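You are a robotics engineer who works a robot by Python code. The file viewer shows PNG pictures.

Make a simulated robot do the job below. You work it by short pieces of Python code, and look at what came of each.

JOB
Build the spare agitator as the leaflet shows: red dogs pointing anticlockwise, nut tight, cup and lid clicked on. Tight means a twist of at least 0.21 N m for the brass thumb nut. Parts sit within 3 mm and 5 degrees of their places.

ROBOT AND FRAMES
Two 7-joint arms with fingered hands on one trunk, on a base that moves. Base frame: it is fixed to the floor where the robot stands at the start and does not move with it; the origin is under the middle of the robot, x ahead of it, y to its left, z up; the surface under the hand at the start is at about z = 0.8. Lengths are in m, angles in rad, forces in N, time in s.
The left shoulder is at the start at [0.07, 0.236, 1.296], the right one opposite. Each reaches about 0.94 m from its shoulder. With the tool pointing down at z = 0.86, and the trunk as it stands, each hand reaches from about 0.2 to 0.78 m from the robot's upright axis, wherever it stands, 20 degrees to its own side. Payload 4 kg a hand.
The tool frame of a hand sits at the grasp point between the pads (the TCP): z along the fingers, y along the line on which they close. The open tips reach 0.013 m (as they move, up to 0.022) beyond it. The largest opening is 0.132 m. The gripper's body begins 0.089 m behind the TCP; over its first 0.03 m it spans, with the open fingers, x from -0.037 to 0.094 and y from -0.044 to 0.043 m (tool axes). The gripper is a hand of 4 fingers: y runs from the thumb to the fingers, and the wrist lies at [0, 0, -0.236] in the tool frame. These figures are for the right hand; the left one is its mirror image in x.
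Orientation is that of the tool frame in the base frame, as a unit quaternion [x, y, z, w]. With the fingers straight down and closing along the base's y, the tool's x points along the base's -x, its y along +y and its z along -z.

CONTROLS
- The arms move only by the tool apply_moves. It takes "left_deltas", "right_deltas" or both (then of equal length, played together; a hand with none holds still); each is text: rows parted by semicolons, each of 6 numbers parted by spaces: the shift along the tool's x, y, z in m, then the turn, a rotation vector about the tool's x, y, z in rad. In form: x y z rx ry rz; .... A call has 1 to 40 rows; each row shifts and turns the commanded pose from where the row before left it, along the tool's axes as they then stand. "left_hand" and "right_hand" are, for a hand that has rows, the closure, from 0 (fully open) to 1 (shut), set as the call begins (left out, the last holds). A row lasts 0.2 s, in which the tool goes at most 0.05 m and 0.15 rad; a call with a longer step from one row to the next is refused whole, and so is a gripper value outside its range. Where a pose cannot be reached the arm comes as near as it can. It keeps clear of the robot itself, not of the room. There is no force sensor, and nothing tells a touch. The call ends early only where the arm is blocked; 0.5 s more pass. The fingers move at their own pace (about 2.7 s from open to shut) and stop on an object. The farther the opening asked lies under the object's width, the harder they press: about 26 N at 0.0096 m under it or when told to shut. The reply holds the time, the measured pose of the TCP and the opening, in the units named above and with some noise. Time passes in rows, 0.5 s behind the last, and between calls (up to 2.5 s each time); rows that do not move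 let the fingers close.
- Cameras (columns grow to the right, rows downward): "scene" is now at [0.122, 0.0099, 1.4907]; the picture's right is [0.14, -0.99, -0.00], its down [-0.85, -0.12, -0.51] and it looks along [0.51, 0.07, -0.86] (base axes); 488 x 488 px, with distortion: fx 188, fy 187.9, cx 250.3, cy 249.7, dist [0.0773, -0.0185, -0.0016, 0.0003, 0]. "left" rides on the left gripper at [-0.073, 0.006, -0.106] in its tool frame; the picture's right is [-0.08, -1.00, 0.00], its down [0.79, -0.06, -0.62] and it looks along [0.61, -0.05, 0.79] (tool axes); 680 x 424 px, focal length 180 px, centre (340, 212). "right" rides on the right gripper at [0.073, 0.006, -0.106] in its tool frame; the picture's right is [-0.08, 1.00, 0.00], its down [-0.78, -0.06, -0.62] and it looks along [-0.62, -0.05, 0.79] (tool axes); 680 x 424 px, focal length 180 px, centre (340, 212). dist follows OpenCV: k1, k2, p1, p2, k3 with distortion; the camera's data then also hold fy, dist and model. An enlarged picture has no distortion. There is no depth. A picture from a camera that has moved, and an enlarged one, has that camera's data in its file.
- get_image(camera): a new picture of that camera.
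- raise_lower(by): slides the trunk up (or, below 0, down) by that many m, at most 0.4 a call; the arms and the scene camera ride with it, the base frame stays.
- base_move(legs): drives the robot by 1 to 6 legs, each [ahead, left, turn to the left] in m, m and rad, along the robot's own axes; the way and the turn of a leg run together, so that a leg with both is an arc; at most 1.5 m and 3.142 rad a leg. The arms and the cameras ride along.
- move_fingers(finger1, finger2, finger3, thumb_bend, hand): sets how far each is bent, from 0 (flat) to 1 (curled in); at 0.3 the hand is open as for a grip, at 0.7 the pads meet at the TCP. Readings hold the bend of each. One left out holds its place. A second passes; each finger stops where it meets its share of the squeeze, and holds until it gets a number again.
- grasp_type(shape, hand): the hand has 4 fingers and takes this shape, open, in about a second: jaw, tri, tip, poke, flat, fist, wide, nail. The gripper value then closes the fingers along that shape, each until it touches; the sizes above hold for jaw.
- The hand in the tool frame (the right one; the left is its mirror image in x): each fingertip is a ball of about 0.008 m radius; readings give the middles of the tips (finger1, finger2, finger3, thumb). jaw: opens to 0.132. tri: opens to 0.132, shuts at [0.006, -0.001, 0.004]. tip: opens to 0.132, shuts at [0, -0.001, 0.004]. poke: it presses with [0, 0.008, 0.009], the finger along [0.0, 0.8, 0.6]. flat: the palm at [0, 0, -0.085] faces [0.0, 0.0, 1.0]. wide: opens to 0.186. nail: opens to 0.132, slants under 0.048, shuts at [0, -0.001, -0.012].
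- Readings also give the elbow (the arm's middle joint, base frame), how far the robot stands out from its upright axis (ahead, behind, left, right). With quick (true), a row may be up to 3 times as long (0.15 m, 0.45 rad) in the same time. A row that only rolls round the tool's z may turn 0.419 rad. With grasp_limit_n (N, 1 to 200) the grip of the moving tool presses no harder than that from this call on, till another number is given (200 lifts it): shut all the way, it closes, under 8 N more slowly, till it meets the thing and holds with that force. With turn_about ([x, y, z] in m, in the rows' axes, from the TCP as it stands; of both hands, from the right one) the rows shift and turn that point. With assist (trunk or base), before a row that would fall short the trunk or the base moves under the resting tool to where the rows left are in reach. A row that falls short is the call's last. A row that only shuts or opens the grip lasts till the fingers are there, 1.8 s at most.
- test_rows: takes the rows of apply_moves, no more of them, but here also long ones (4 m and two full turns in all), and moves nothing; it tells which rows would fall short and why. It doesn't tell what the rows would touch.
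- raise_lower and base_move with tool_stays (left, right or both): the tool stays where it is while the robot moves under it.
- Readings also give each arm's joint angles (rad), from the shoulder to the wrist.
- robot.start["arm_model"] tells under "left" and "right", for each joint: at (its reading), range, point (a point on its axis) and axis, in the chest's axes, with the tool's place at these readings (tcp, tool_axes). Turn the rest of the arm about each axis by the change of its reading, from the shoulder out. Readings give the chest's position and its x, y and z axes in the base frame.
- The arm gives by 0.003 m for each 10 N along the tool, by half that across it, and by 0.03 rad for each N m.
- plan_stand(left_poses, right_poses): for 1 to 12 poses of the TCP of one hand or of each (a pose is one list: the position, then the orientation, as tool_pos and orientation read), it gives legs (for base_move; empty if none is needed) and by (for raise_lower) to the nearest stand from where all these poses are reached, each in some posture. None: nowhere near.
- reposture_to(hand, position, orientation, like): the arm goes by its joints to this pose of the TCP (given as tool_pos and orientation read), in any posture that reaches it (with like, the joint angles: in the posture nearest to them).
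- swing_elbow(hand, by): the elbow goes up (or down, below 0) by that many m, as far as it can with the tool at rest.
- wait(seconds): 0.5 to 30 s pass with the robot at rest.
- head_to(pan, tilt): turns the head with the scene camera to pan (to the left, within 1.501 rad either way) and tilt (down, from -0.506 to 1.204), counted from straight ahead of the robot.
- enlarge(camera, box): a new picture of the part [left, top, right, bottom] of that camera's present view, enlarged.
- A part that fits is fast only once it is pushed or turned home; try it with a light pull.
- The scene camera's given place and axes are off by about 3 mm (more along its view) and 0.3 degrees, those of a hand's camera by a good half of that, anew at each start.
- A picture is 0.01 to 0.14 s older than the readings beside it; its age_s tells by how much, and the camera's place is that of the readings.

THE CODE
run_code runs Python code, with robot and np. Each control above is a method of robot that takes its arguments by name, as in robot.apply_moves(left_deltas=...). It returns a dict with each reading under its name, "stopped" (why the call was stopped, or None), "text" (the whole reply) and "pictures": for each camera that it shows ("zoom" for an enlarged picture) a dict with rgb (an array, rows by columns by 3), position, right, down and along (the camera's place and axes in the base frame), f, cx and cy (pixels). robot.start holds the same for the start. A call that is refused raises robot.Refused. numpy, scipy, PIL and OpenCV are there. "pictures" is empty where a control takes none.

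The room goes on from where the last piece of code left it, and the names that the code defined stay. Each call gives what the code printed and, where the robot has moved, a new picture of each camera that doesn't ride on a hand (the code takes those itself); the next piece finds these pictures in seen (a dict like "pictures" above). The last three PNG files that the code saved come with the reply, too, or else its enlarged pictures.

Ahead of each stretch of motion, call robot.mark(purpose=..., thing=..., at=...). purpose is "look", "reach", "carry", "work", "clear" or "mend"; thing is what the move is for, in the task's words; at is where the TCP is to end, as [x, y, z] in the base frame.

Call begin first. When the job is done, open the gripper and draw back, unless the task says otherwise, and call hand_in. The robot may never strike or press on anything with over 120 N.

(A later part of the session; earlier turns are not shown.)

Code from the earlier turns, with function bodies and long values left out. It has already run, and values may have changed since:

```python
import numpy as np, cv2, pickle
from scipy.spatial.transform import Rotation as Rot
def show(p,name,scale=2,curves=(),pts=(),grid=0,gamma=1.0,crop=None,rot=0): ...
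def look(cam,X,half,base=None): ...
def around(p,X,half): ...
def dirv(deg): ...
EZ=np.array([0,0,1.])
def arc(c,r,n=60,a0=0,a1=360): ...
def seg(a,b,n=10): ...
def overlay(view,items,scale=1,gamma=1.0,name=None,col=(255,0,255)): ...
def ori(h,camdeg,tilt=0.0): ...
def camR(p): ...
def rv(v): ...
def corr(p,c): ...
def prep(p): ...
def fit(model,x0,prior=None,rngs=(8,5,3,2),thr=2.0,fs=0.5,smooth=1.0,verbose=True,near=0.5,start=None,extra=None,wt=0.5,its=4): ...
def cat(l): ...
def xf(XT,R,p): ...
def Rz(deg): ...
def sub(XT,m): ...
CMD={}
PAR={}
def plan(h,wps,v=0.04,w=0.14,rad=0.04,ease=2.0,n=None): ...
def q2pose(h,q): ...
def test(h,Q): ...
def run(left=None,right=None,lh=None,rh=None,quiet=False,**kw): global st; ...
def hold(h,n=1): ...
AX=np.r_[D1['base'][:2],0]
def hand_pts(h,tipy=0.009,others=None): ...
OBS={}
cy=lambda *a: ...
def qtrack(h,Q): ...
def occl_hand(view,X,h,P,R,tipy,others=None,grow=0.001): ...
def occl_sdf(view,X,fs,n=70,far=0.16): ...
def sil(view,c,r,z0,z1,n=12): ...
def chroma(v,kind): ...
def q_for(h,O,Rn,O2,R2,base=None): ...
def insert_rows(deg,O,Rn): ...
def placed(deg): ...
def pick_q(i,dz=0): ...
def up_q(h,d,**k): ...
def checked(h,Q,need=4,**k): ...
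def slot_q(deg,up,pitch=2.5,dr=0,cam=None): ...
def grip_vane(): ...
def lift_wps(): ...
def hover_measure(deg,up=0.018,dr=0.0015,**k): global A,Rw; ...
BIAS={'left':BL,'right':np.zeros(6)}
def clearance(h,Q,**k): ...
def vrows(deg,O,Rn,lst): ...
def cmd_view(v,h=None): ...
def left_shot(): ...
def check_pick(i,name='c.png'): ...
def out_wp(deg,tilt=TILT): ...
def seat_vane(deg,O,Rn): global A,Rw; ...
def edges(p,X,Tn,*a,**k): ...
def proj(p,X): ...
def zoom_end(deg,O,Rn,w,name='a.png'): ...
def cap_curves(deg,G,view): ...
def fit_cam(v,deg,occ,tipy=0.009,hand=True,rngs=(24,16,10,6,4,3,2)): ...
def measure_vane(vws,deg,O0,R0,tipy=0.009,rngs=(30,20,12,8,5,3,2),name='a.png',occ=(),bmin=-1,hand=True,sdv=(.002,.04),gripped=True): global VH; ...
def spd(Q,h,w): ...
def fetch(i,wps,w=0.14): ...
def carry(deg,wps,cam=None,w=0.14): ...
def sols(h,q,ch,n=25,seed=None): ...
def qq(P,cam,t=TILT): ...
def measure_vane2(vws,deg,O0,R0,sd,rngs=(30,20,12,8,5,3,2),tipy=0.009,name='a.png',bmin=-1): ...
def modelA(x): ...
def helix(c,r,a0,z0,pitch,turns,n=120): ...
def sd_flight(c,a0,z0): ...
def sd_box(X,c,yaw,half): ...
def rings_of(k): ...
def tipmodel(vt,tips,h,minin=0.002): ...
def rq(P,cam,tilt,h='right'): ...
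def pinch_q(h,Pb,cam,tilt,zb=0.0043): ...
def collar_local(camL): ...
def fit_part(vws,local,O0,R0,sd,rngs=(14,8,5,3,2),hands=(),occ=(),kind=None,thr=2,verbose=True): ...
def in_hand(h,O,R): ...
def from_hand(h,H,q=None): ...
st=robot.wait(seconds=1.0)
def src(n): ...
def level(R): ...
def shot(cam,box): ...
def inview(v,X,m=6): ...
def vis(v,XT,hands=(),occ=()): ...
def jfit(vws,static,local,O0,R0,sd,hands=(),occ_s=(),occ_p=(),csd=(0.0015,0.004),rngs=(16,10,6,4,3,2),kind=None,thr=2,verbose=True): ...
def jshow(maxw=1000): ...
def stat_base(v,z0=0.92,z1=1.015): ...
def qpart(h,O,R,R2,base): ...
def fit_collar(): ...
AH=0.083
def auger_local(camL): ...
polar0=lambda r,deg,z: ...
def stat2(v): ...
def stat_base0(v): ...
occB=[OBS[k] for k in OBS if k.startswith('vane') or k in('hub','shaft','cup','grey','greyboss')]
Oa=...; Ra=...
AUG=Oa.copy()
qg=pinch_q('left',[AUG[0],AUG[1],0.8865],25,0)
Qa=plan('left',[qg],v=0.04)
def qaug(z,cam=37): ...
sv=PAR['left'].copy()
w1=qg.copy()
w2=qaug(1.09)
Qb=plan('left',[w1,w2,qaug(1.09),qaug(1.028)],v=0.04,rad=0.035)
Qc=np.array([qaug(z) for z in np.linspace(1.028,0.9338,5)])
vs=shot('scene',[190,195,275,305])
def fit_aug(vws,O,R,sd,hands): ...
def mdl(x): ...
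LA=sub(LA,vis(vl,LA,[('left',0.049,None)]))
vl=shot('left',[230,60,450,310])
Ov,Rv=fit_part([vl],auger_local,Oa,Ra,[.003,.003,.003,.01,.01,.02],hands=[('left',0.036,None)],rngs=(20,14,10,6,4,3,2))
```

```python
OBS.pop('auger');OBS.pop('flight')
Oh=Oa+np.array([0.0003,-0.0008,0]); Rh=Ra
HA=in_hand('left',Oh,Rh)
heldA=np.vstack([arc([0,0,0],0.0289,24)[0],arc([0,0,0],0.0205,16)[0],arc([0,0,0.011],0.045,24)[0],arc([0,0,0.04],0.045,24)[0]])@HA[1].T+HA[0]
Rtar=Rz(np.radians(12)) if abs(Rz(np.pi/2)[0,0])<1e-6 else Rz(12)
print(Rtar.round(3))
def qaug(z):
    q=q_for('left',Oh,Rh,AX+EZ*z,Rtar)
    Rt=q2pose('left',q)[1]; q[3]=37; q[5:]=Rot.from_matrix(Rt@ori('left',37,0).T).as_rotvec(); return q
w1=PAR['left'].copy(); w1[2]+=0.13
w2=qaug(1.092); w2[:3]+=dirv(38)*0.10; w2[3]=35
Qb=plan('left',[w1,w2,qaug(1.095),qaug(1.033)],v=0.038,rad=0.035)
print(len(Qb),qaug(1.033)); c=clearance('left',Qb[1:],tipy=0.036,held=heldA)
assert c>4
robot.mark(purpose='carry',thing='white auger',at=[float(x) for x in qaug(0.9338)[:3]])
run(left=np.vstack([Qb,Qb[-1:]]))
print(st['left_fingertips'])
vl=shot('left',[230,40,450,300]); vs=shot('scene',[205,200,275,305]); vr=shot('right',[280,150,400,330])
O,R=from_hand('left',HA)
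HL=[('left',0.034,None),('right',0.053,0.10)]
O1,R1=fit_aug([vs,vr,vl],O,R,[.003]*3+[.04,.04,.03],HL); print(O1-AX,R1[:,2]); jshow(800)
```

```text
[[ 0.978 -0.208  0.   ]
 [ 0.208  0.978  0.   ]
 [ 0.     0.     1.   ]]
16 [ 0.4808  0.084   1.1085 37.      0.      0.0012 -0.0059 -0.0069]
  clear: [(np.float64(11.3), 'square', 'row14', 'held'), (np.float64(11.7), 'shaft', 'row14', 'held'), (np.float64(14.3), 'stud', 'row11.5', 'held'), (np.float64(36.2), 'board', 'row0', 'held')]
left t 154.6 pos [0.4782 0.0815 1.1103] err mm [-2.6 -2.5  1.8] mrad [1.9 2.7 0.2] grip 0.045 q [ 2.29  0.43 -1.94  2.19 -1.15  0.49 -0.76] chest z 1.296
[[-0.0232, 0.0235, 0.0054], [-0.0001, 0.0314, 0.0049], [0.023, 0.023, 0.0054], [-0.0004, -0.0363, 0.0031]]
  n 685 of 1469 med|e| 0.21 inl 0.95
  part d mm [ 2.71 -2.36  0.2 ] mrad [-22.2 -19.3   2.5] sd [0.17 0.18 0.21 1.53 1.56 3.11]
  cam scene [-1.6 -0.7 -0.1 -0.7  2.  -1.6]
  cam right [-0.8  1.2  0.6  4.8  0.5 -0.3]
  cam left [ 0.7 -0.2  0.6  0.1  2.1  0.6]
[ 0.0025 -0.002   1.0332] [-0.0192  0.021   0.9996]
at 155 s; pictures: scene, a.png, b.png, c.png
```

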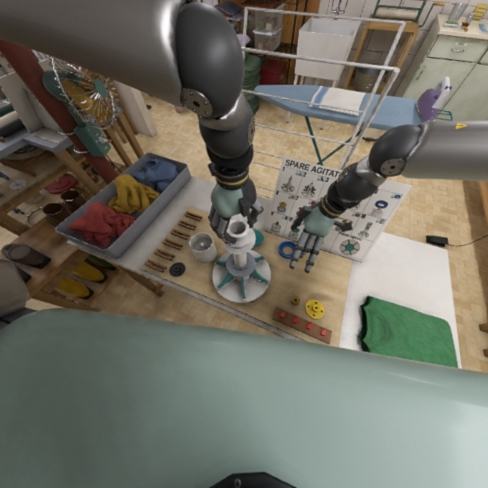

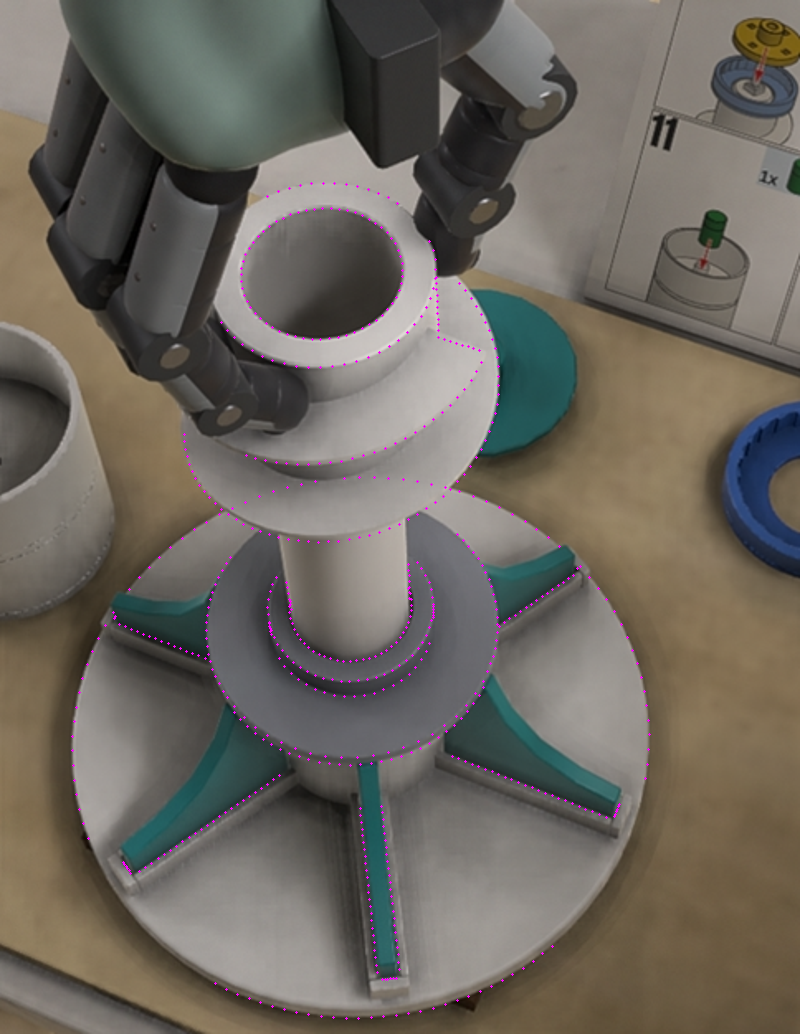

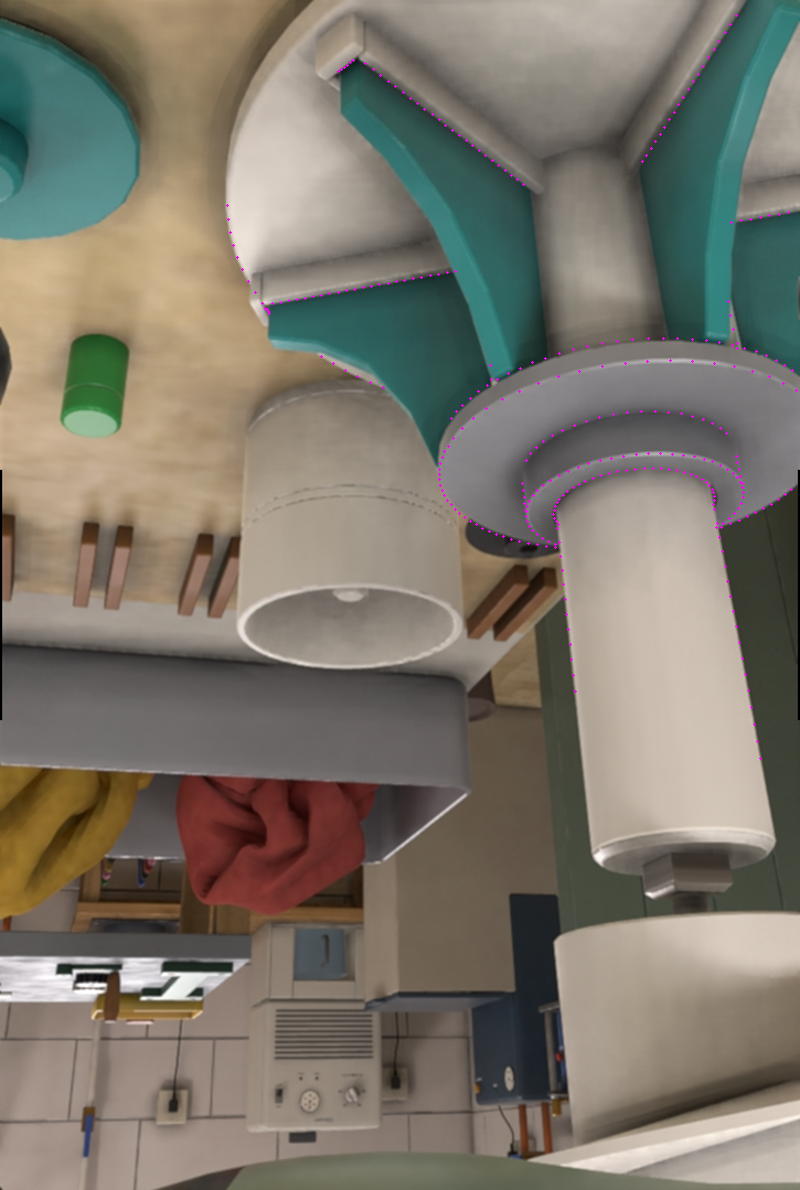

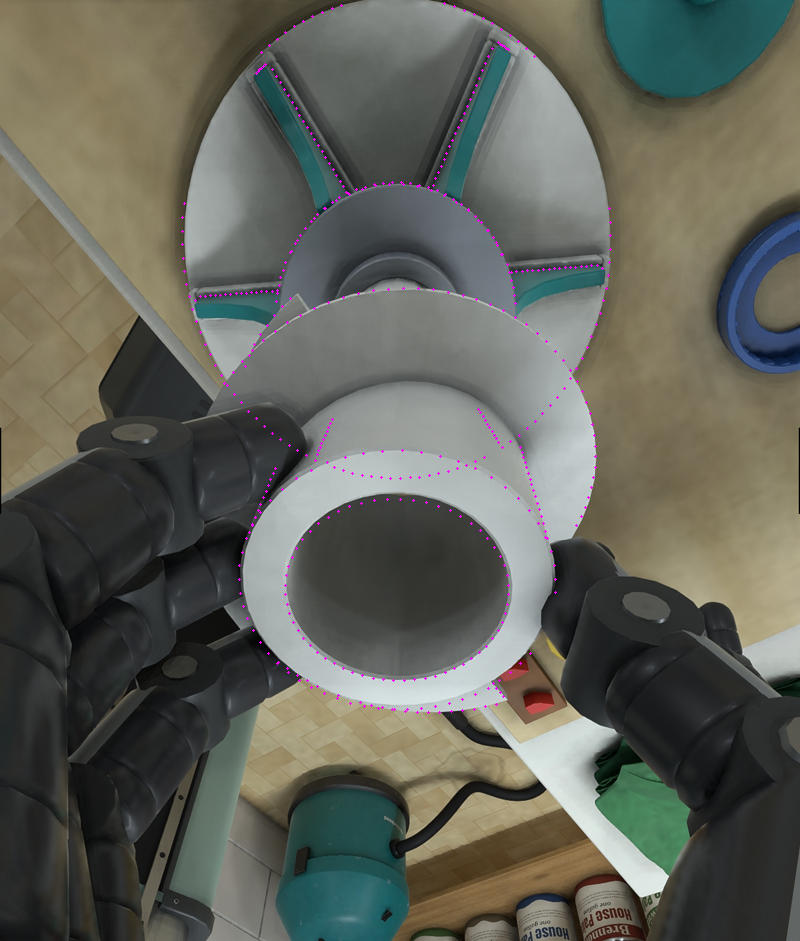

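```python
def palm_mask(v,X):
    # native row of the hand camera: palm covers rows beyond ~322
    d=(X-v['position'])@camR(v); return d[:,1]/np.maximum(d[:,2],1e-6)*180+212>321
def vis(v,XT,hands=(),occ=()):
    X=XT[0]; m=inview(v,X)
    for h_,ty,ot in hands:
        if h_==v['cam']:
            C,Rr=hand_pts(h_,ty,ot); k=C[:,2]>-0.085; P,Rt=CMD[h_]; C=P+BIAS[h_][:3]+C[k]@Rt.T; Rr=Rr[k]+0.001
            o=v['position']; d=X-o; L=np.linalg.norm(d,axis=1); d=d/L[:,None]; t=(C-o)@d.T; d2=((C-o)**2).sum(1)[:,None]-t**2
            m&=~((d2<Rr[:,None]**2)&(t<L[None]+0.002)&(t>0)).any(0)&~palm_mask(v,X)
        else: m&=~occl_hand(v,X,h_,CMD[h_][0]+BIAS[h_][:3],CMD[h_][1],ty,ot)
    if occ: m&=~occl_sdf(v,X,occ,n=150,far=0.32)
    return m
vr=shot('right',[320,170,440,330])
O1,R1=fit_aug([vs,vr,vl],O1,R1,[.003]*3+[.04,.04,.03],HL); print(O1-AX,R1[:,2]); jshow(800)
```

```text
n 683 of 1460 med|e| 0.20 inl 0.93
  part d mm [ 0.01 -0.05 -0.62] mrad [ 2.1  3.  -2.7] sd [0.13 0.18 0.16 1.59 1.54 3.12]
  cam scene [-1.2 -0.5  0.5 -0.3  1.5 -0.7]
  cam right [-0.  -0.6 -0.5 -0.6 -2.8 -1.1]
  cam left [ 1.2 -0.6  1.  -0.2  0.1  0.9]
[ 0.0026 -0.002   1.0326] [-0.0161  0.0189  0.9997]
at 155 s; pictures: a.png, b.png, c.png
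```

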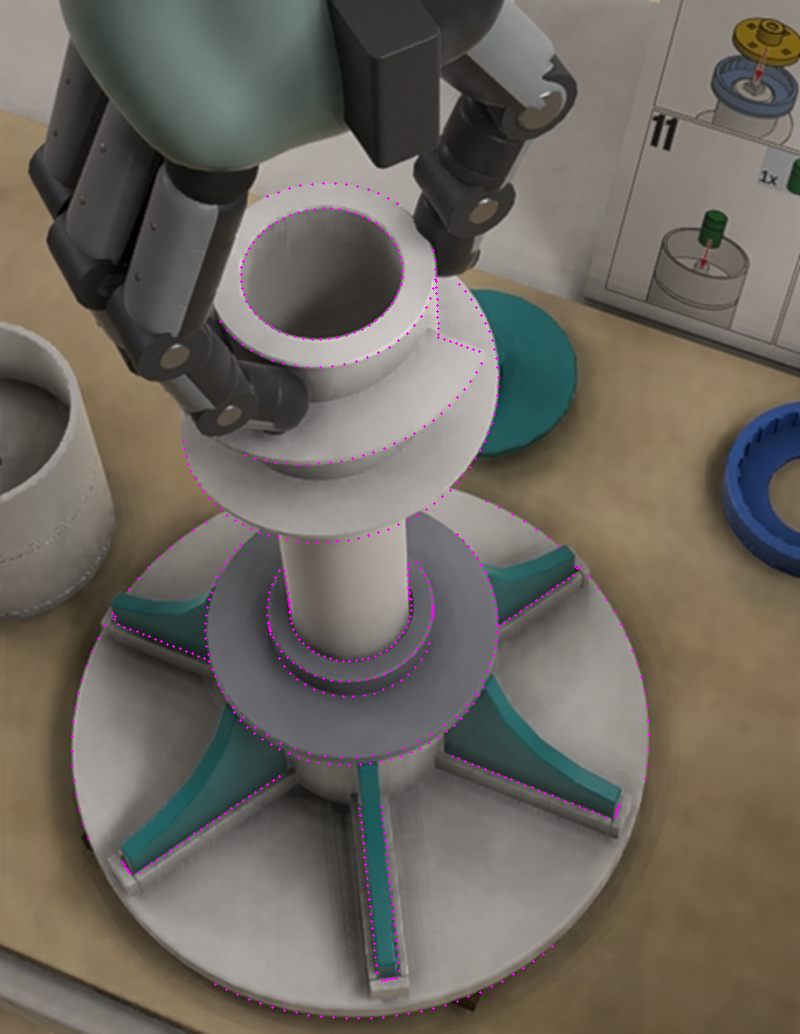

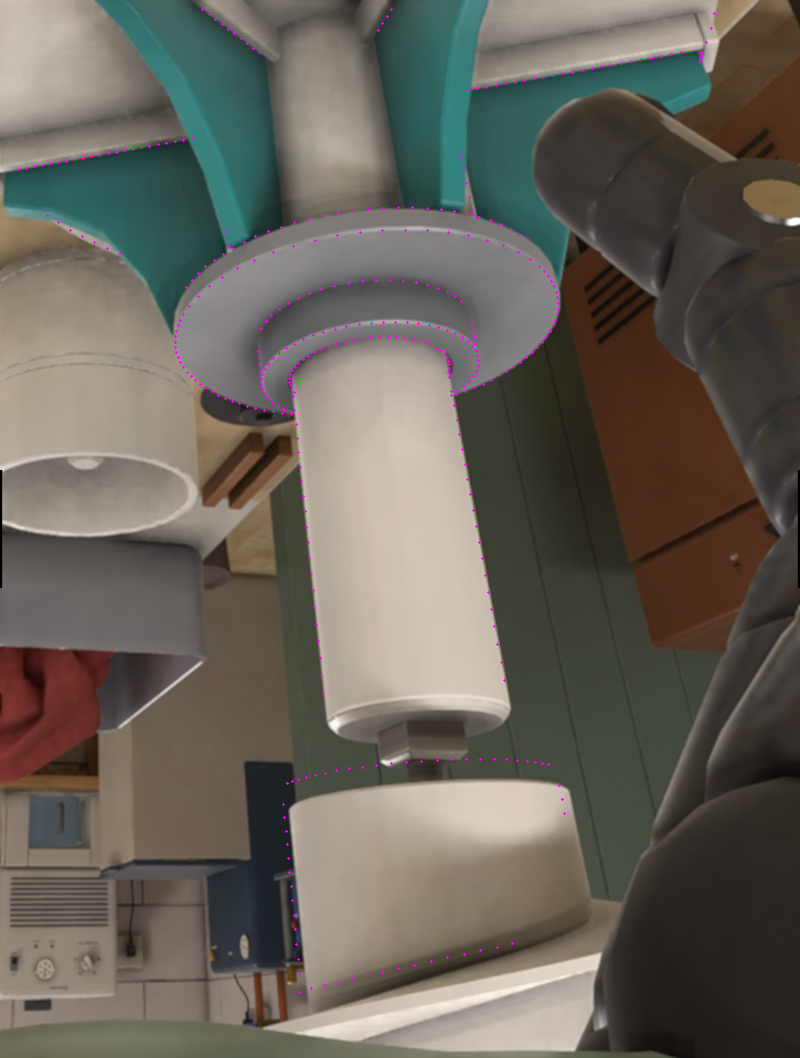

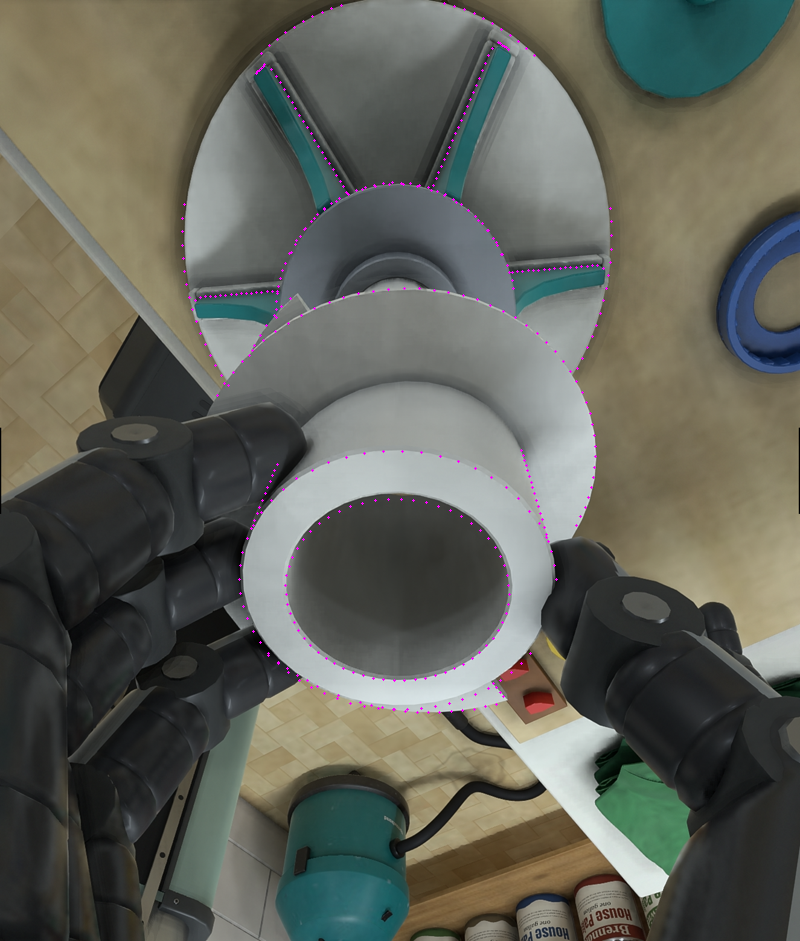

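```python
def gfit(vws,static,localg,g0,gsd,O0,R0,sd,hands=(),occ_s=(),occ_p=(),csd=(0.0015,0.004),rngs=(16,10,6,4,3,2),kind=None,thr=2,verbose=True):
    """as jfit, with free shape parameters g; localg(camL,g)->(XT,mask)"""
    it=[]; g0=np.array(g0,float); ng=len(g0)
    for w in vws:
        S=static(w); S=sub(S,vis(w,S,hands,occ_s)); cl=(w['position']-O0)@R0
        L,m=localg(cl,g0,True); m=m&vis(w,xf(L,R0,O0),hands,occ_p); it.append((w,chroma(w,kind) if kind else w,S,cl,m))
    n=len(vws); ps=lambda x:(O0+x[:3],rv(x[3:6])@R0)
    def model(x):
        O,R=ps(x); out=[]; g=g0+x[6+6*n:]
        for i,(w,wc,S,cl,m) in enumerate(it):
            c=x[6+6*i:12+6*i]; out+= [(corr(w,c),S),(corr(wc,c),xf(sub(localg(cl,g,False)[0],m),R,O))]
        return out
    x=fit(model,np.zeros(6+6*n+ng),np.r_[sd,np.tile([csd[0]]*3+[csd[1]]*3,n),gsd],rngs=rngs,thr=thr,smooth=1.2,verbose=verbose)
    m=model(x); jfit.m=[(corr(vws[i],x[6+6*i:12+6*i]),[m[2*i][1],m[2*i+1][1]]) for i in range(n)]; jfit.x=x
    if verbose:
        print('  part d mm',(x[:3]*1000).round(2),'mrad',(x[3:6]*1000).round(1),'sd',(fit.sd[:6]*1000).round(2))
        for i in range(n): print('  cam',vws[i]['cam'],(x[6+6*i:12+6*i]*1000).round(1))
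        print('  g mm',((g0+x[6+6*n:])*1000).round(2),'sd',(fit.sd[6+6*n:]*1000).round(2))
    return (*ps(x),g0+x[6+6*n:])
def auger_g(camL,g,occ=True):
    h,ro,ri,rf,zf,pit=g
    v=dict(position=camL); l=[arc([0,0,h],ro,60),arc([0,0,h],ri,60)]
    t=np.linspace(0.01,1.49,150); a=np.radians(243-360*t); X=np.c_[rf*np.cos(a),rf*np.sin(a),zf-pit*t]
    T=np.gradient(X,axis=0); T/=np.linalg.norm(T,axis=1)[:,None]; l.append((X,T))
    l.append(seg(polar0(0.031,243,zf),polar0(0.044,243,zf),8))
    l.append(sil(v,np.zeros(3),ro,0.002,h-0.002,50))
    nd=np.degrees(np.arctan2(camL[1],camL[0])); l.append(arc([0,0,0.0002],ro,40,nd-75,nd+75))
    XT=cat(l); X=XT[0]
    if not occ: return XT,None
    d=camL-X; Ln=np.linalg.norm(d,axis=1); d/=Ln[:,None]; s=np.arange(0.003,0.14,0.0008); Pn=X[:,None]+d[:,None]*s[None,:,None]
    r=np.linalg.norm(Pn[...,:2],axis=2); tt=((243-np.degrees(np.arctan2(Pn[...,1],Pn[...,0])))%360)/360
    hit=(r<ro-0.0004)&(r>ri+0.0005)&(Pn[...,2]<h-0.0004)&(Pn[...,2]>0)
    for k in(0,1): hit|=(r<rf-0.0005)&(r>ro-0.001)&(tt+k<1.5)&(abs(Pn[...,2]-(zf-pit*(tt+k)))<0.0012)
    return XT,~hit.any(1)
gA=[0.0795,0.0289,0.0207,0.045,0.068,0.041]
O2=O1+R1[:,2]*0.0035
for i in range(2):
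    O2,R2_,gA=gfit([vs,vr,vl],stat2,auger_g,gA,[.003,.0005,.0005,.001,.003,.002],O2,R1 if i==0 else R2_,[.003]*3+[.04,.04,.03],hands=HL,occ_s=occB+[cy(O1[:2],0.045,O1[2],O1[2]+AH)])
print(O2-AX,R2_[:,2]); jshow(800)
```

```text
n 737 of 1518 med|e| 0.18 inl 0.95
  part d mm [-0.46  0.02  0.38] mrad [ 2.   2.  -2.6] sd [0.12 0.18 0.14 1.66 1.55 3.51]
  cam scene [-1.1  0.2  0.1  0.6  1.2 -2.1]
  cam right [-1.1 -1.1 -0.6 -2.1 -0.4 -0.1]
  cam left [ 0.5 -0.   0.7  0.5  2.6  0.7]
  g mm [78.83 28.76 20.9  45.11 67.93 39.38] sd [0.2  0.05 0.05 0.08 0.22 0.24]
  n 744 of 1513 med|e| 0.19 inl 0.95
  part d mm [-0.   -0.13  0.01] mrad [-0.4 -0.  -1.2] sd [0.12 0.17 0.13 1.47 1.52 3.32]
  cam scene [-1.   0.3  0.1  0.7  1.1 -1.7]
  cam right [-1.1 -1.2 -0.6 -2.2 -0.2 -0. ]
  cam left [ 0.7 -0.   0.7  0.6  2.2  0.7]
  g mm [78.93 28.79 20.83 45.1  67.85 39.36] sd [0.19 0.05 0.05 0.07 0.22 0.23]
[ 0.002  -0.0021  1.0365] [-0.0141  0.0174  0.9997]
at 155 s; pictures: a.png, b.png, c.png
```

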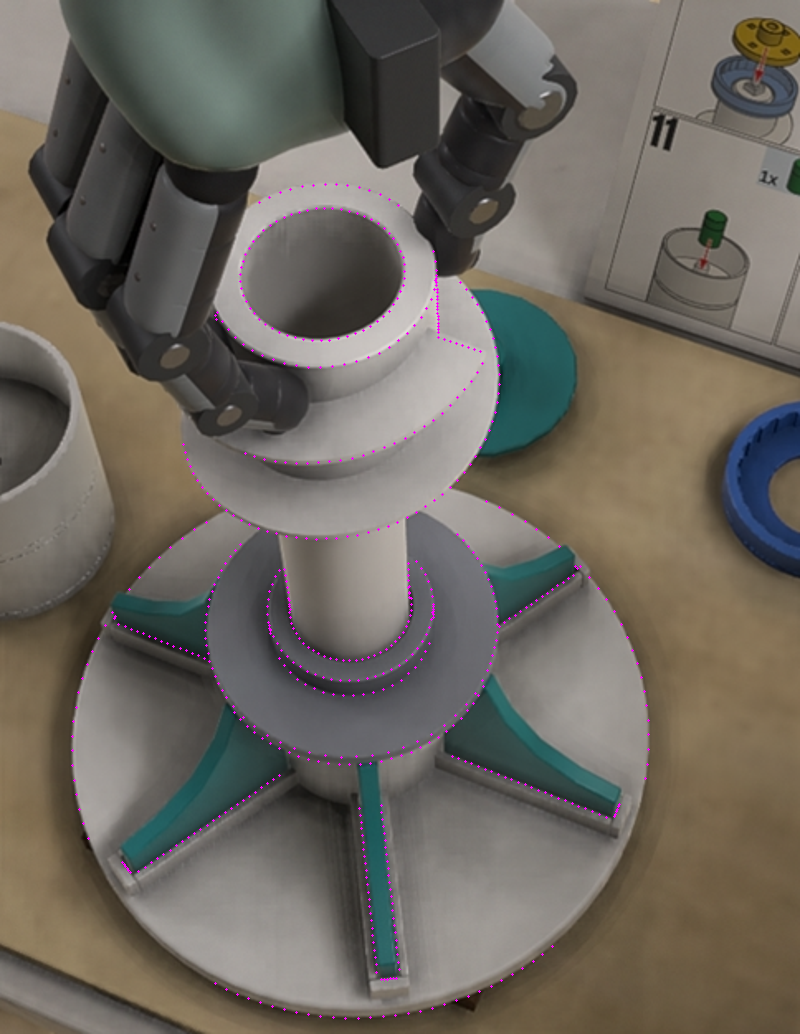

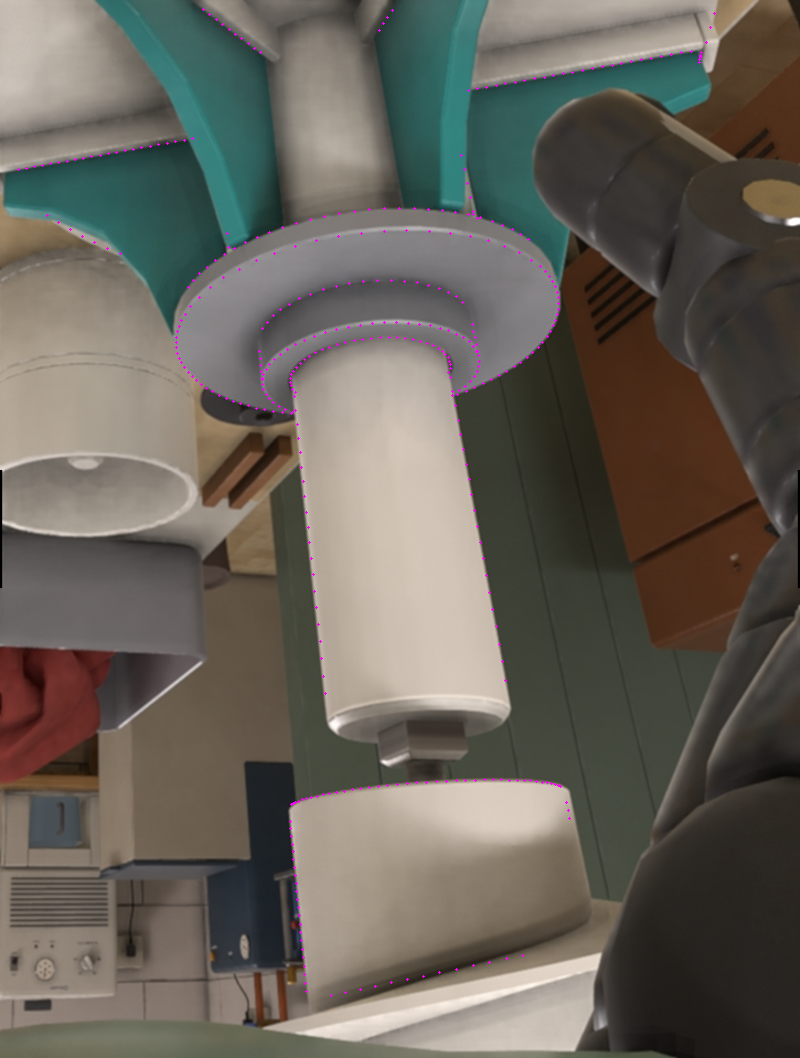

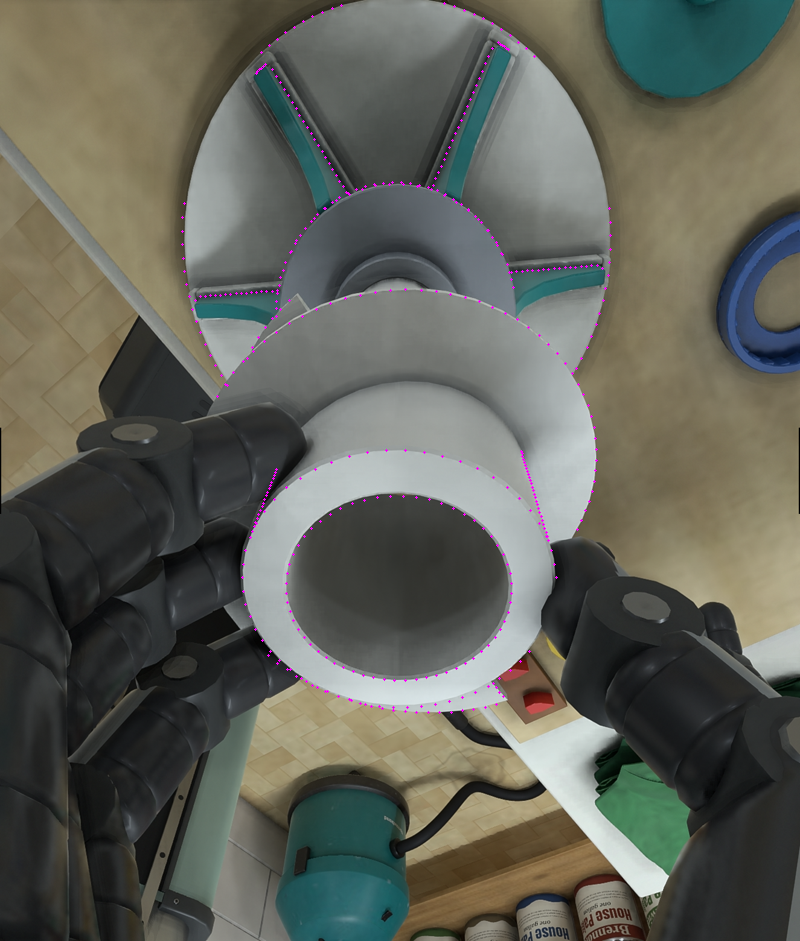

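```python
v=jfit.m[1][0]
c=around(v,AX+EZ*1.03,0.04)
sq=cat([seg(AX+EZ*z+dirv(30+90*k)*0.0096,AX+EZ*z+dirv(120+90*k)*0.0096,10) for k in range(4) for z in (1.0213,1.028)])
overlay(c,[arc(AX+EZ*1.0213,0.018),arc(AX+EZ*1.0193,0.02),sq,jfit.m[1][1][1]],scale=3).rotate(180).save('a.png')
show(c,'b.png',scale=3,rot=180,gamma=1.0)
print(v['position'])
```

```text
[ 0.5486 -0.1937  1.0738]
at 155 s; pictures: a.png, b.png
```

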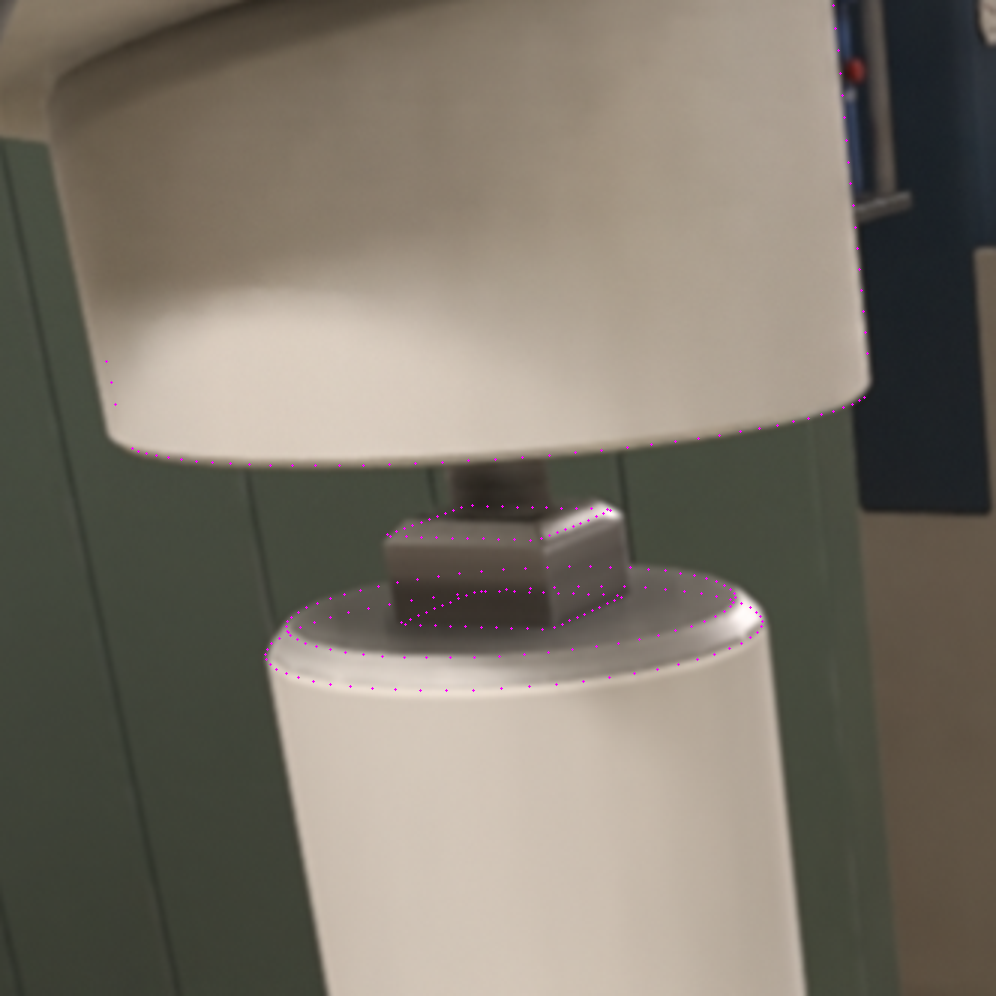

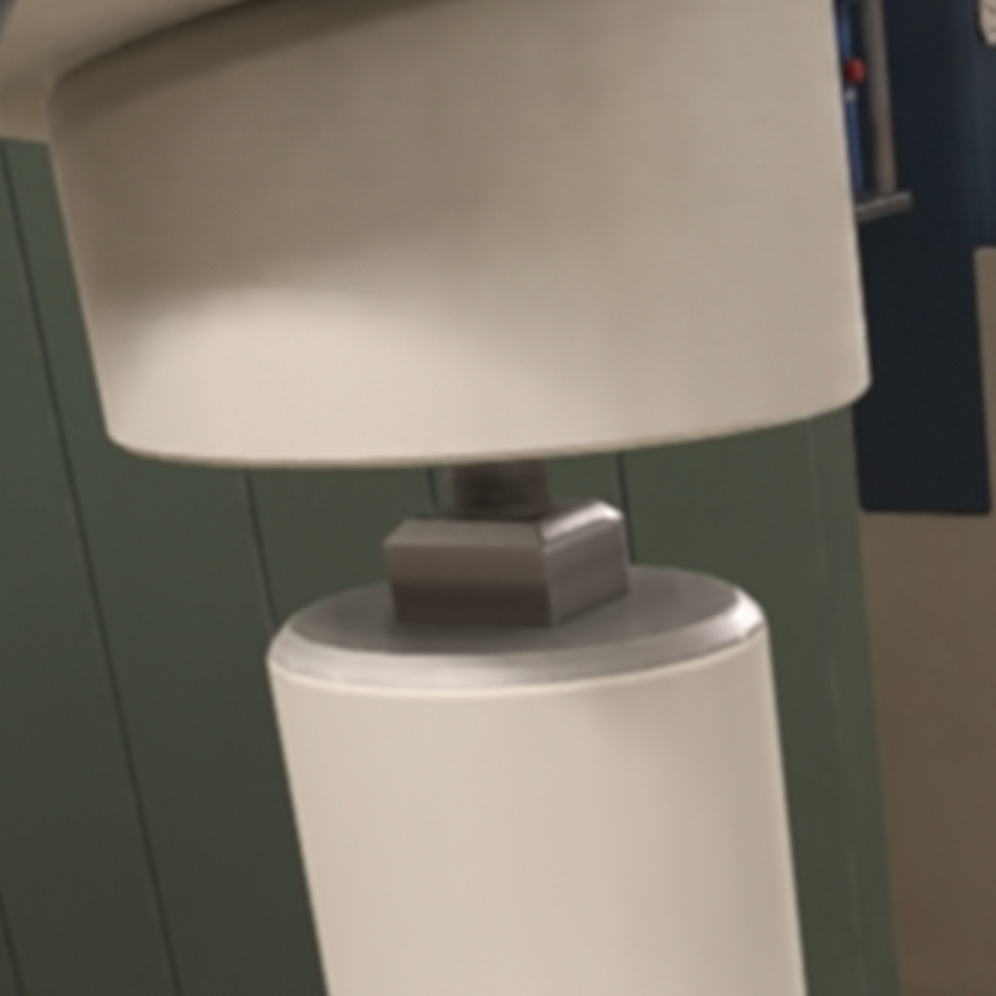

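```python
z=prep(look('scene',np.r_[AUG[:2],0.8127],0.07)); show(z,'a.png',scale=2)
v=shot('right',[250,190,340,270]); show(v,'b.png',scale=2,rot=180)
```

```text
at 155 s; pictures: a.png, b.png
```

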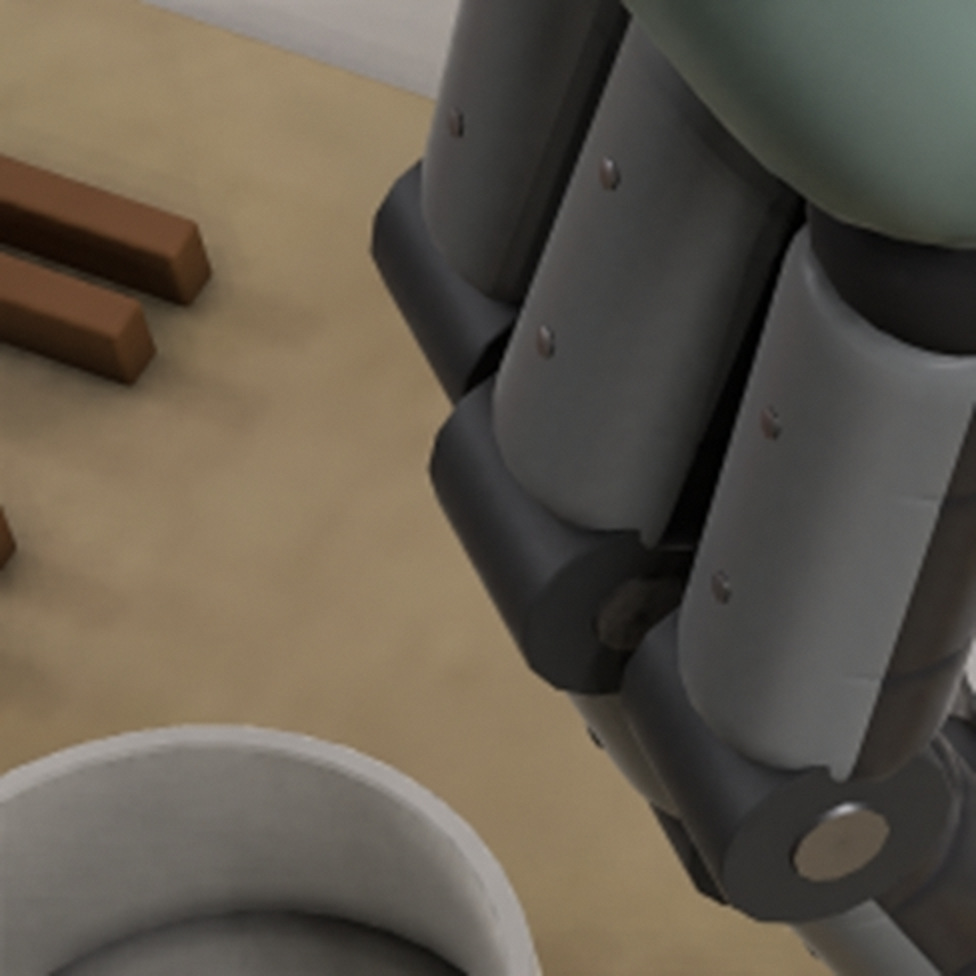

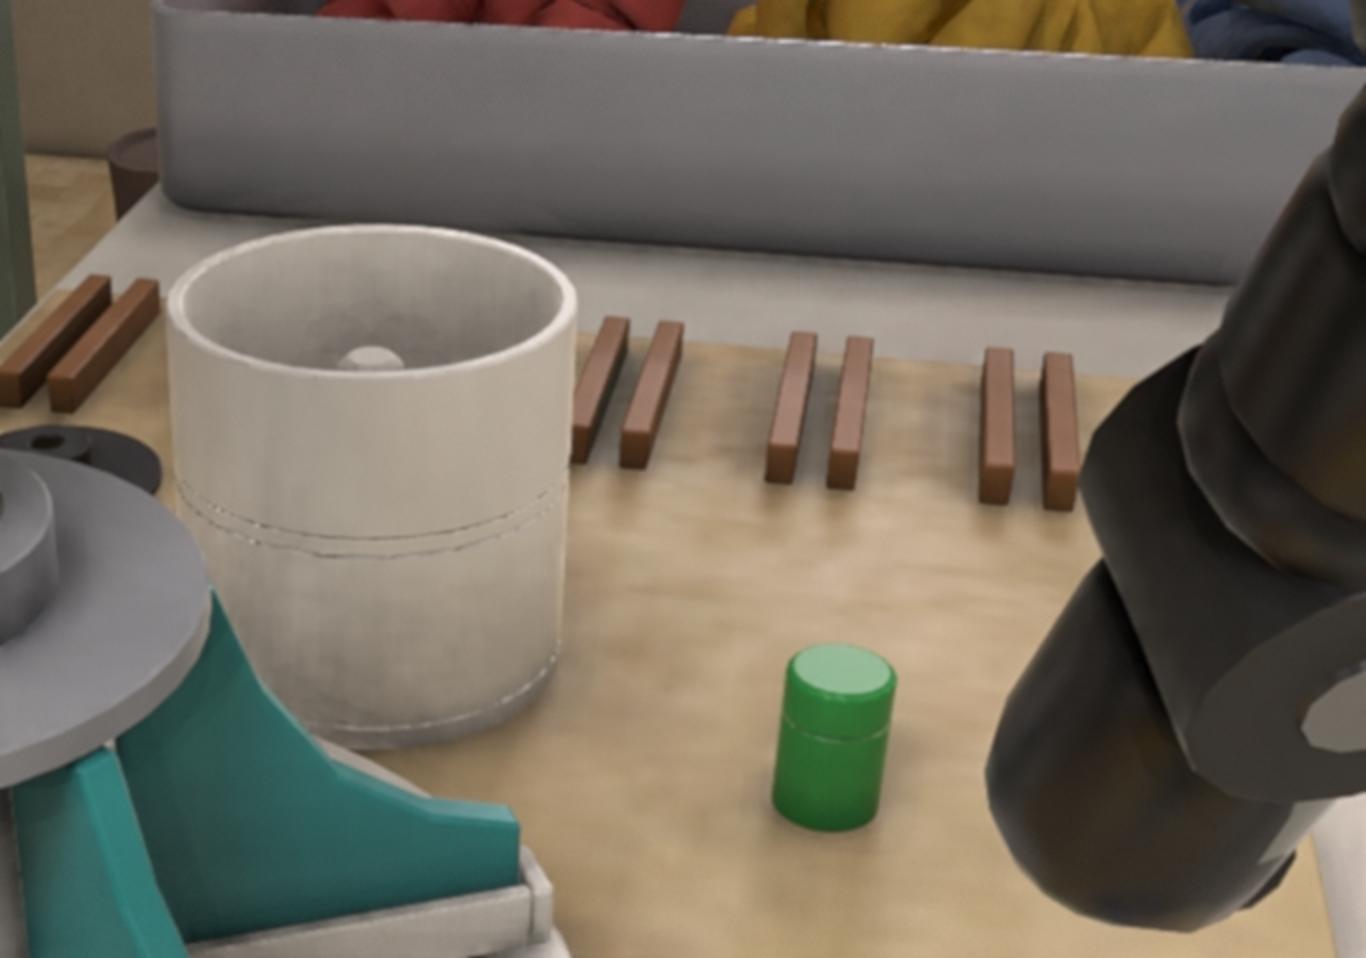

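```python
O,R=O2+np.array([-0.0002,0,0]),R2_; Rl=level(R); HA=in_hand('left',O,R)
qc=qpart('left',O,R,Rl,PAR['left'].copy())
Q=np.array([qc(z) for z in (1.034,1.030,1.027,1.023,1.019,1.014,1.008,1.002)])
run(left=Q)
print(st['left_fingertips'])
def fit_aug2():
    global vl,vs,vr
    vl=shot('left',[230,40,450,300]); vs=shot('scene',[205,200,275,305]); vr=shot('right',[320,170,440,330])
    O,R=from_hand('left',HA)
    O2,R2_,_=gfit([vs,vr,vl],stat2,auger_g,gA,[1e-5]*6,O,R,[.003]*3+[.04,.04,.03],hands=HL,occ_s=occB+[cy(O[:2],0.045,O[2]+0.008,O[2]+0.07),cy(O[:2],0.029,O[2]-0.002,O[2]+0.08)])
    print(O2-AX,R2_[:,2],Rot.from_matrix(R2_).as_rotvec()); return O2,R2_
O2,R2_=fit_aug2(); jshow(700)
```

```text
left t 156.5 pos [0.478  0.0838 1.076 ] err mm [-2.  -1.   1.9] mrad [ 2.9  3.2 -4.1] grip 0.045 q [ 2.22  0.4  -1.98  2.19 -1.13  0.42 -0.75] chest z 1.296
[[-0.0232, 0.0235, 0.0054], [-0.0001, 0.0314, 0.0049], [0.023, 0.023, 0.0054], [-0.0004, -0.0363, 0.0031]]
  n 700 of 1494 med|e| 0.21 inl 0.94
  part d mm [1.28 0.15 0.05] mrad [-3.6  2.   0.4] sd [0.09 0.14 0.12 1.24 1.22 3.24]
  cam scene [-0.6  1.  -0.2  1.6  0.6 -0.8]
  cam right [-1.3 -0.2 -0.5  1.1 -0.2 -0.1]
  cam left [ 1.1 -1.  -0.1 -0.6  3.2  0.5]
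  g mm [78.93 28.79 20.83 45.1  67.85 39.36] sd [0.01 0.01 0.01 0.01 0.01 0.01]
[0.0012 0.0002 1.002 ] [0.002  0.0036 1.    ] [-0.0034  0.0024  0.2057]
at 157 s; pictures: scene, a.png, b.png, c.png
```

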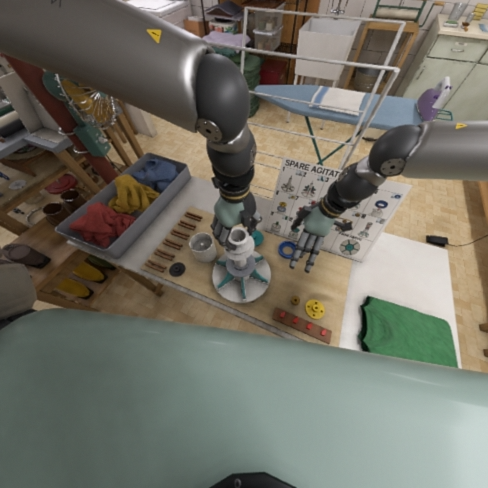

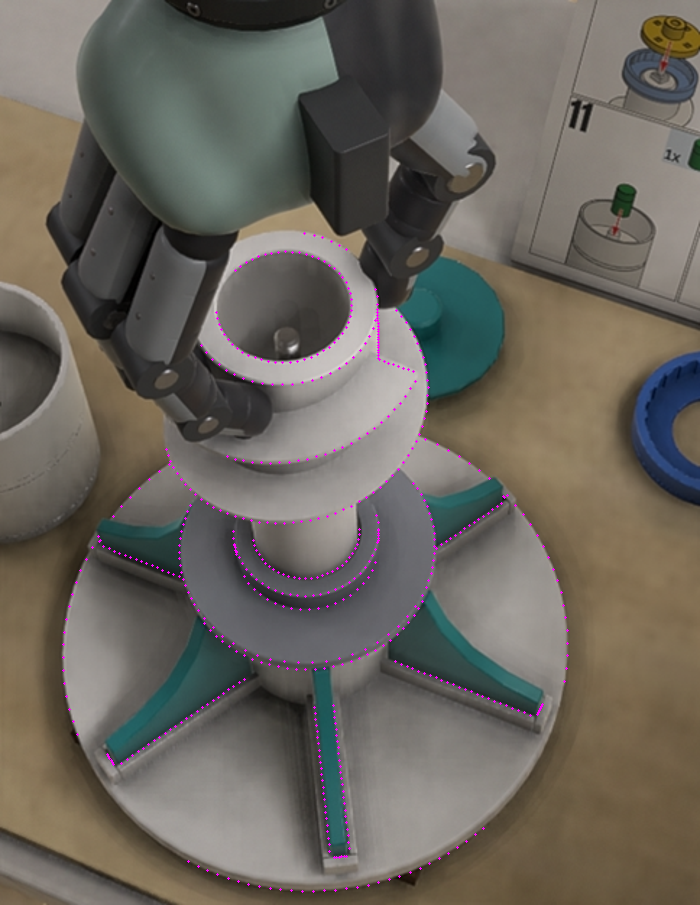

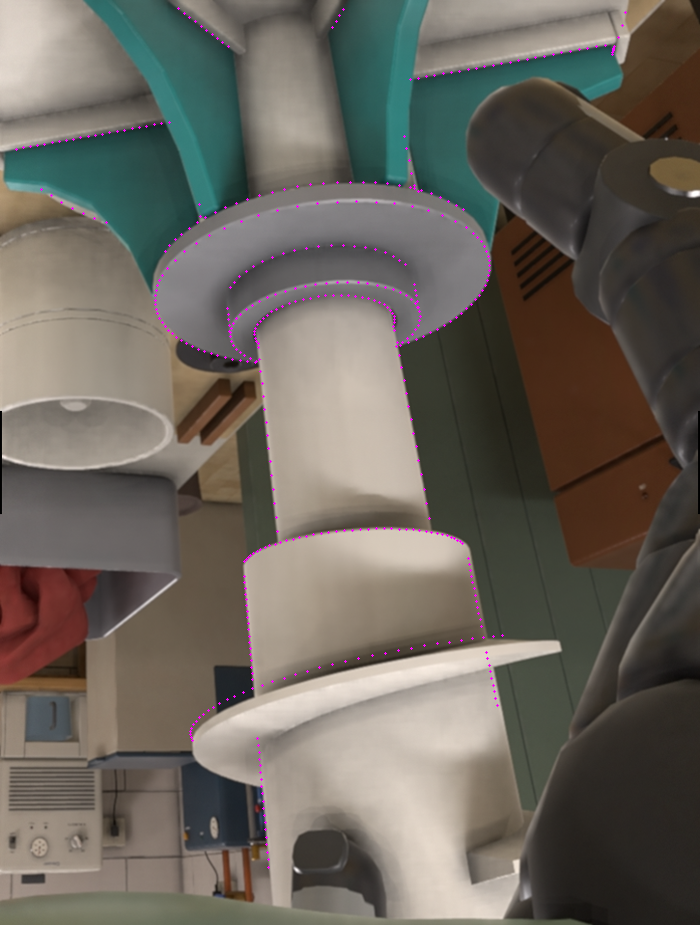

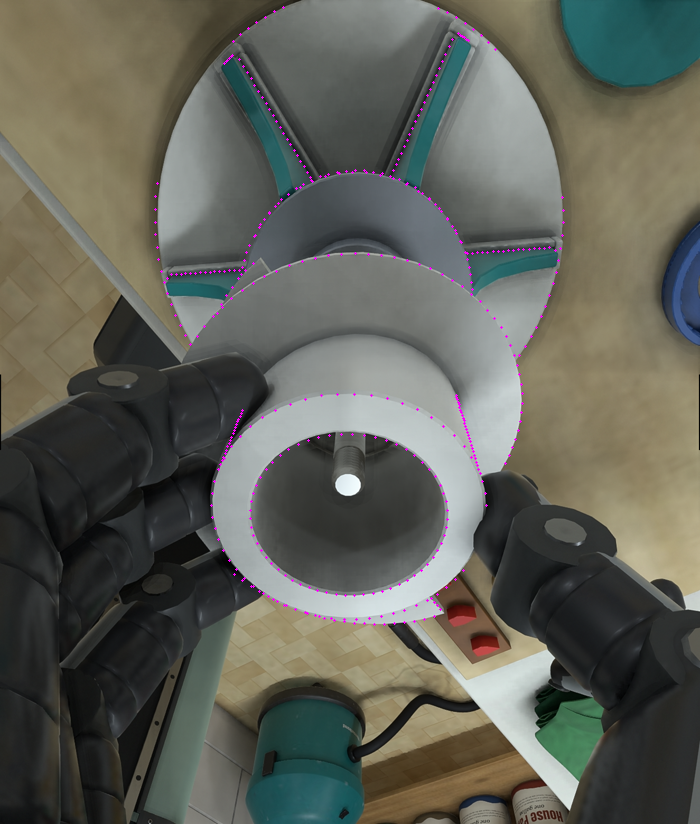

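```python
HA=in_hand('left',O2,R2_); qc=qpart('left',O2,R2_,level(R2_),PAR['left'].copy())
Q=plan('left',[qc(0.992),qc(0.9385)],v=0.013,rad=0.003); print(len(Q))
run(left=Q); print(st['left_fingertips'])
O2,R2_=fit_aug2(); jshow(700)
```

```text
7
left t 158.5 pos [0.4772 0.0827 1.0124] err mm [-1.4 -1.7  1.9] mrad [-4.5  3.9 -2.2] grip 0.0447 q [ 2.1   0.36 -2.06  2.19 -1.08  0.25 -0.74] chest z 1.2973
[[-0.0231, 0.0231, 0.005], [-0.0001, 0.0314, 0.0049], [0.023, 0.023, 0.0054], [-0.0004, -0.0363, 0.0031]]
  n 622 of 1377 med|e| 0.17 inl 0.96
  part d mm [0.98 0.42 0.02] mrad [10.  -9.8 13.6] sd [0.09 0.1  0.14 1.44 1.35 3.27]
  cam scene [-0.8 -0.2 -0.2  0.   1.  -0.3]
  cam right [-0.6 -1.5 -0.7 -2.6 -2.3 -0.1]
  cam left [ 1.3 -0.5 -0.7 -1.   2.5  4.1]
  g mm [78.93 28.79 20.83 45.1  67.85 39.36] sd [0.01 0.01 0.01 0.01 0.01 0.01]
[0.001  0.0004 0.9385] [-0.0098 -0.0101  0.9999] [ 0.009  -0.0108  0.2193]
at 159 s; pictures: scene, a.png, b.png, c.png
```

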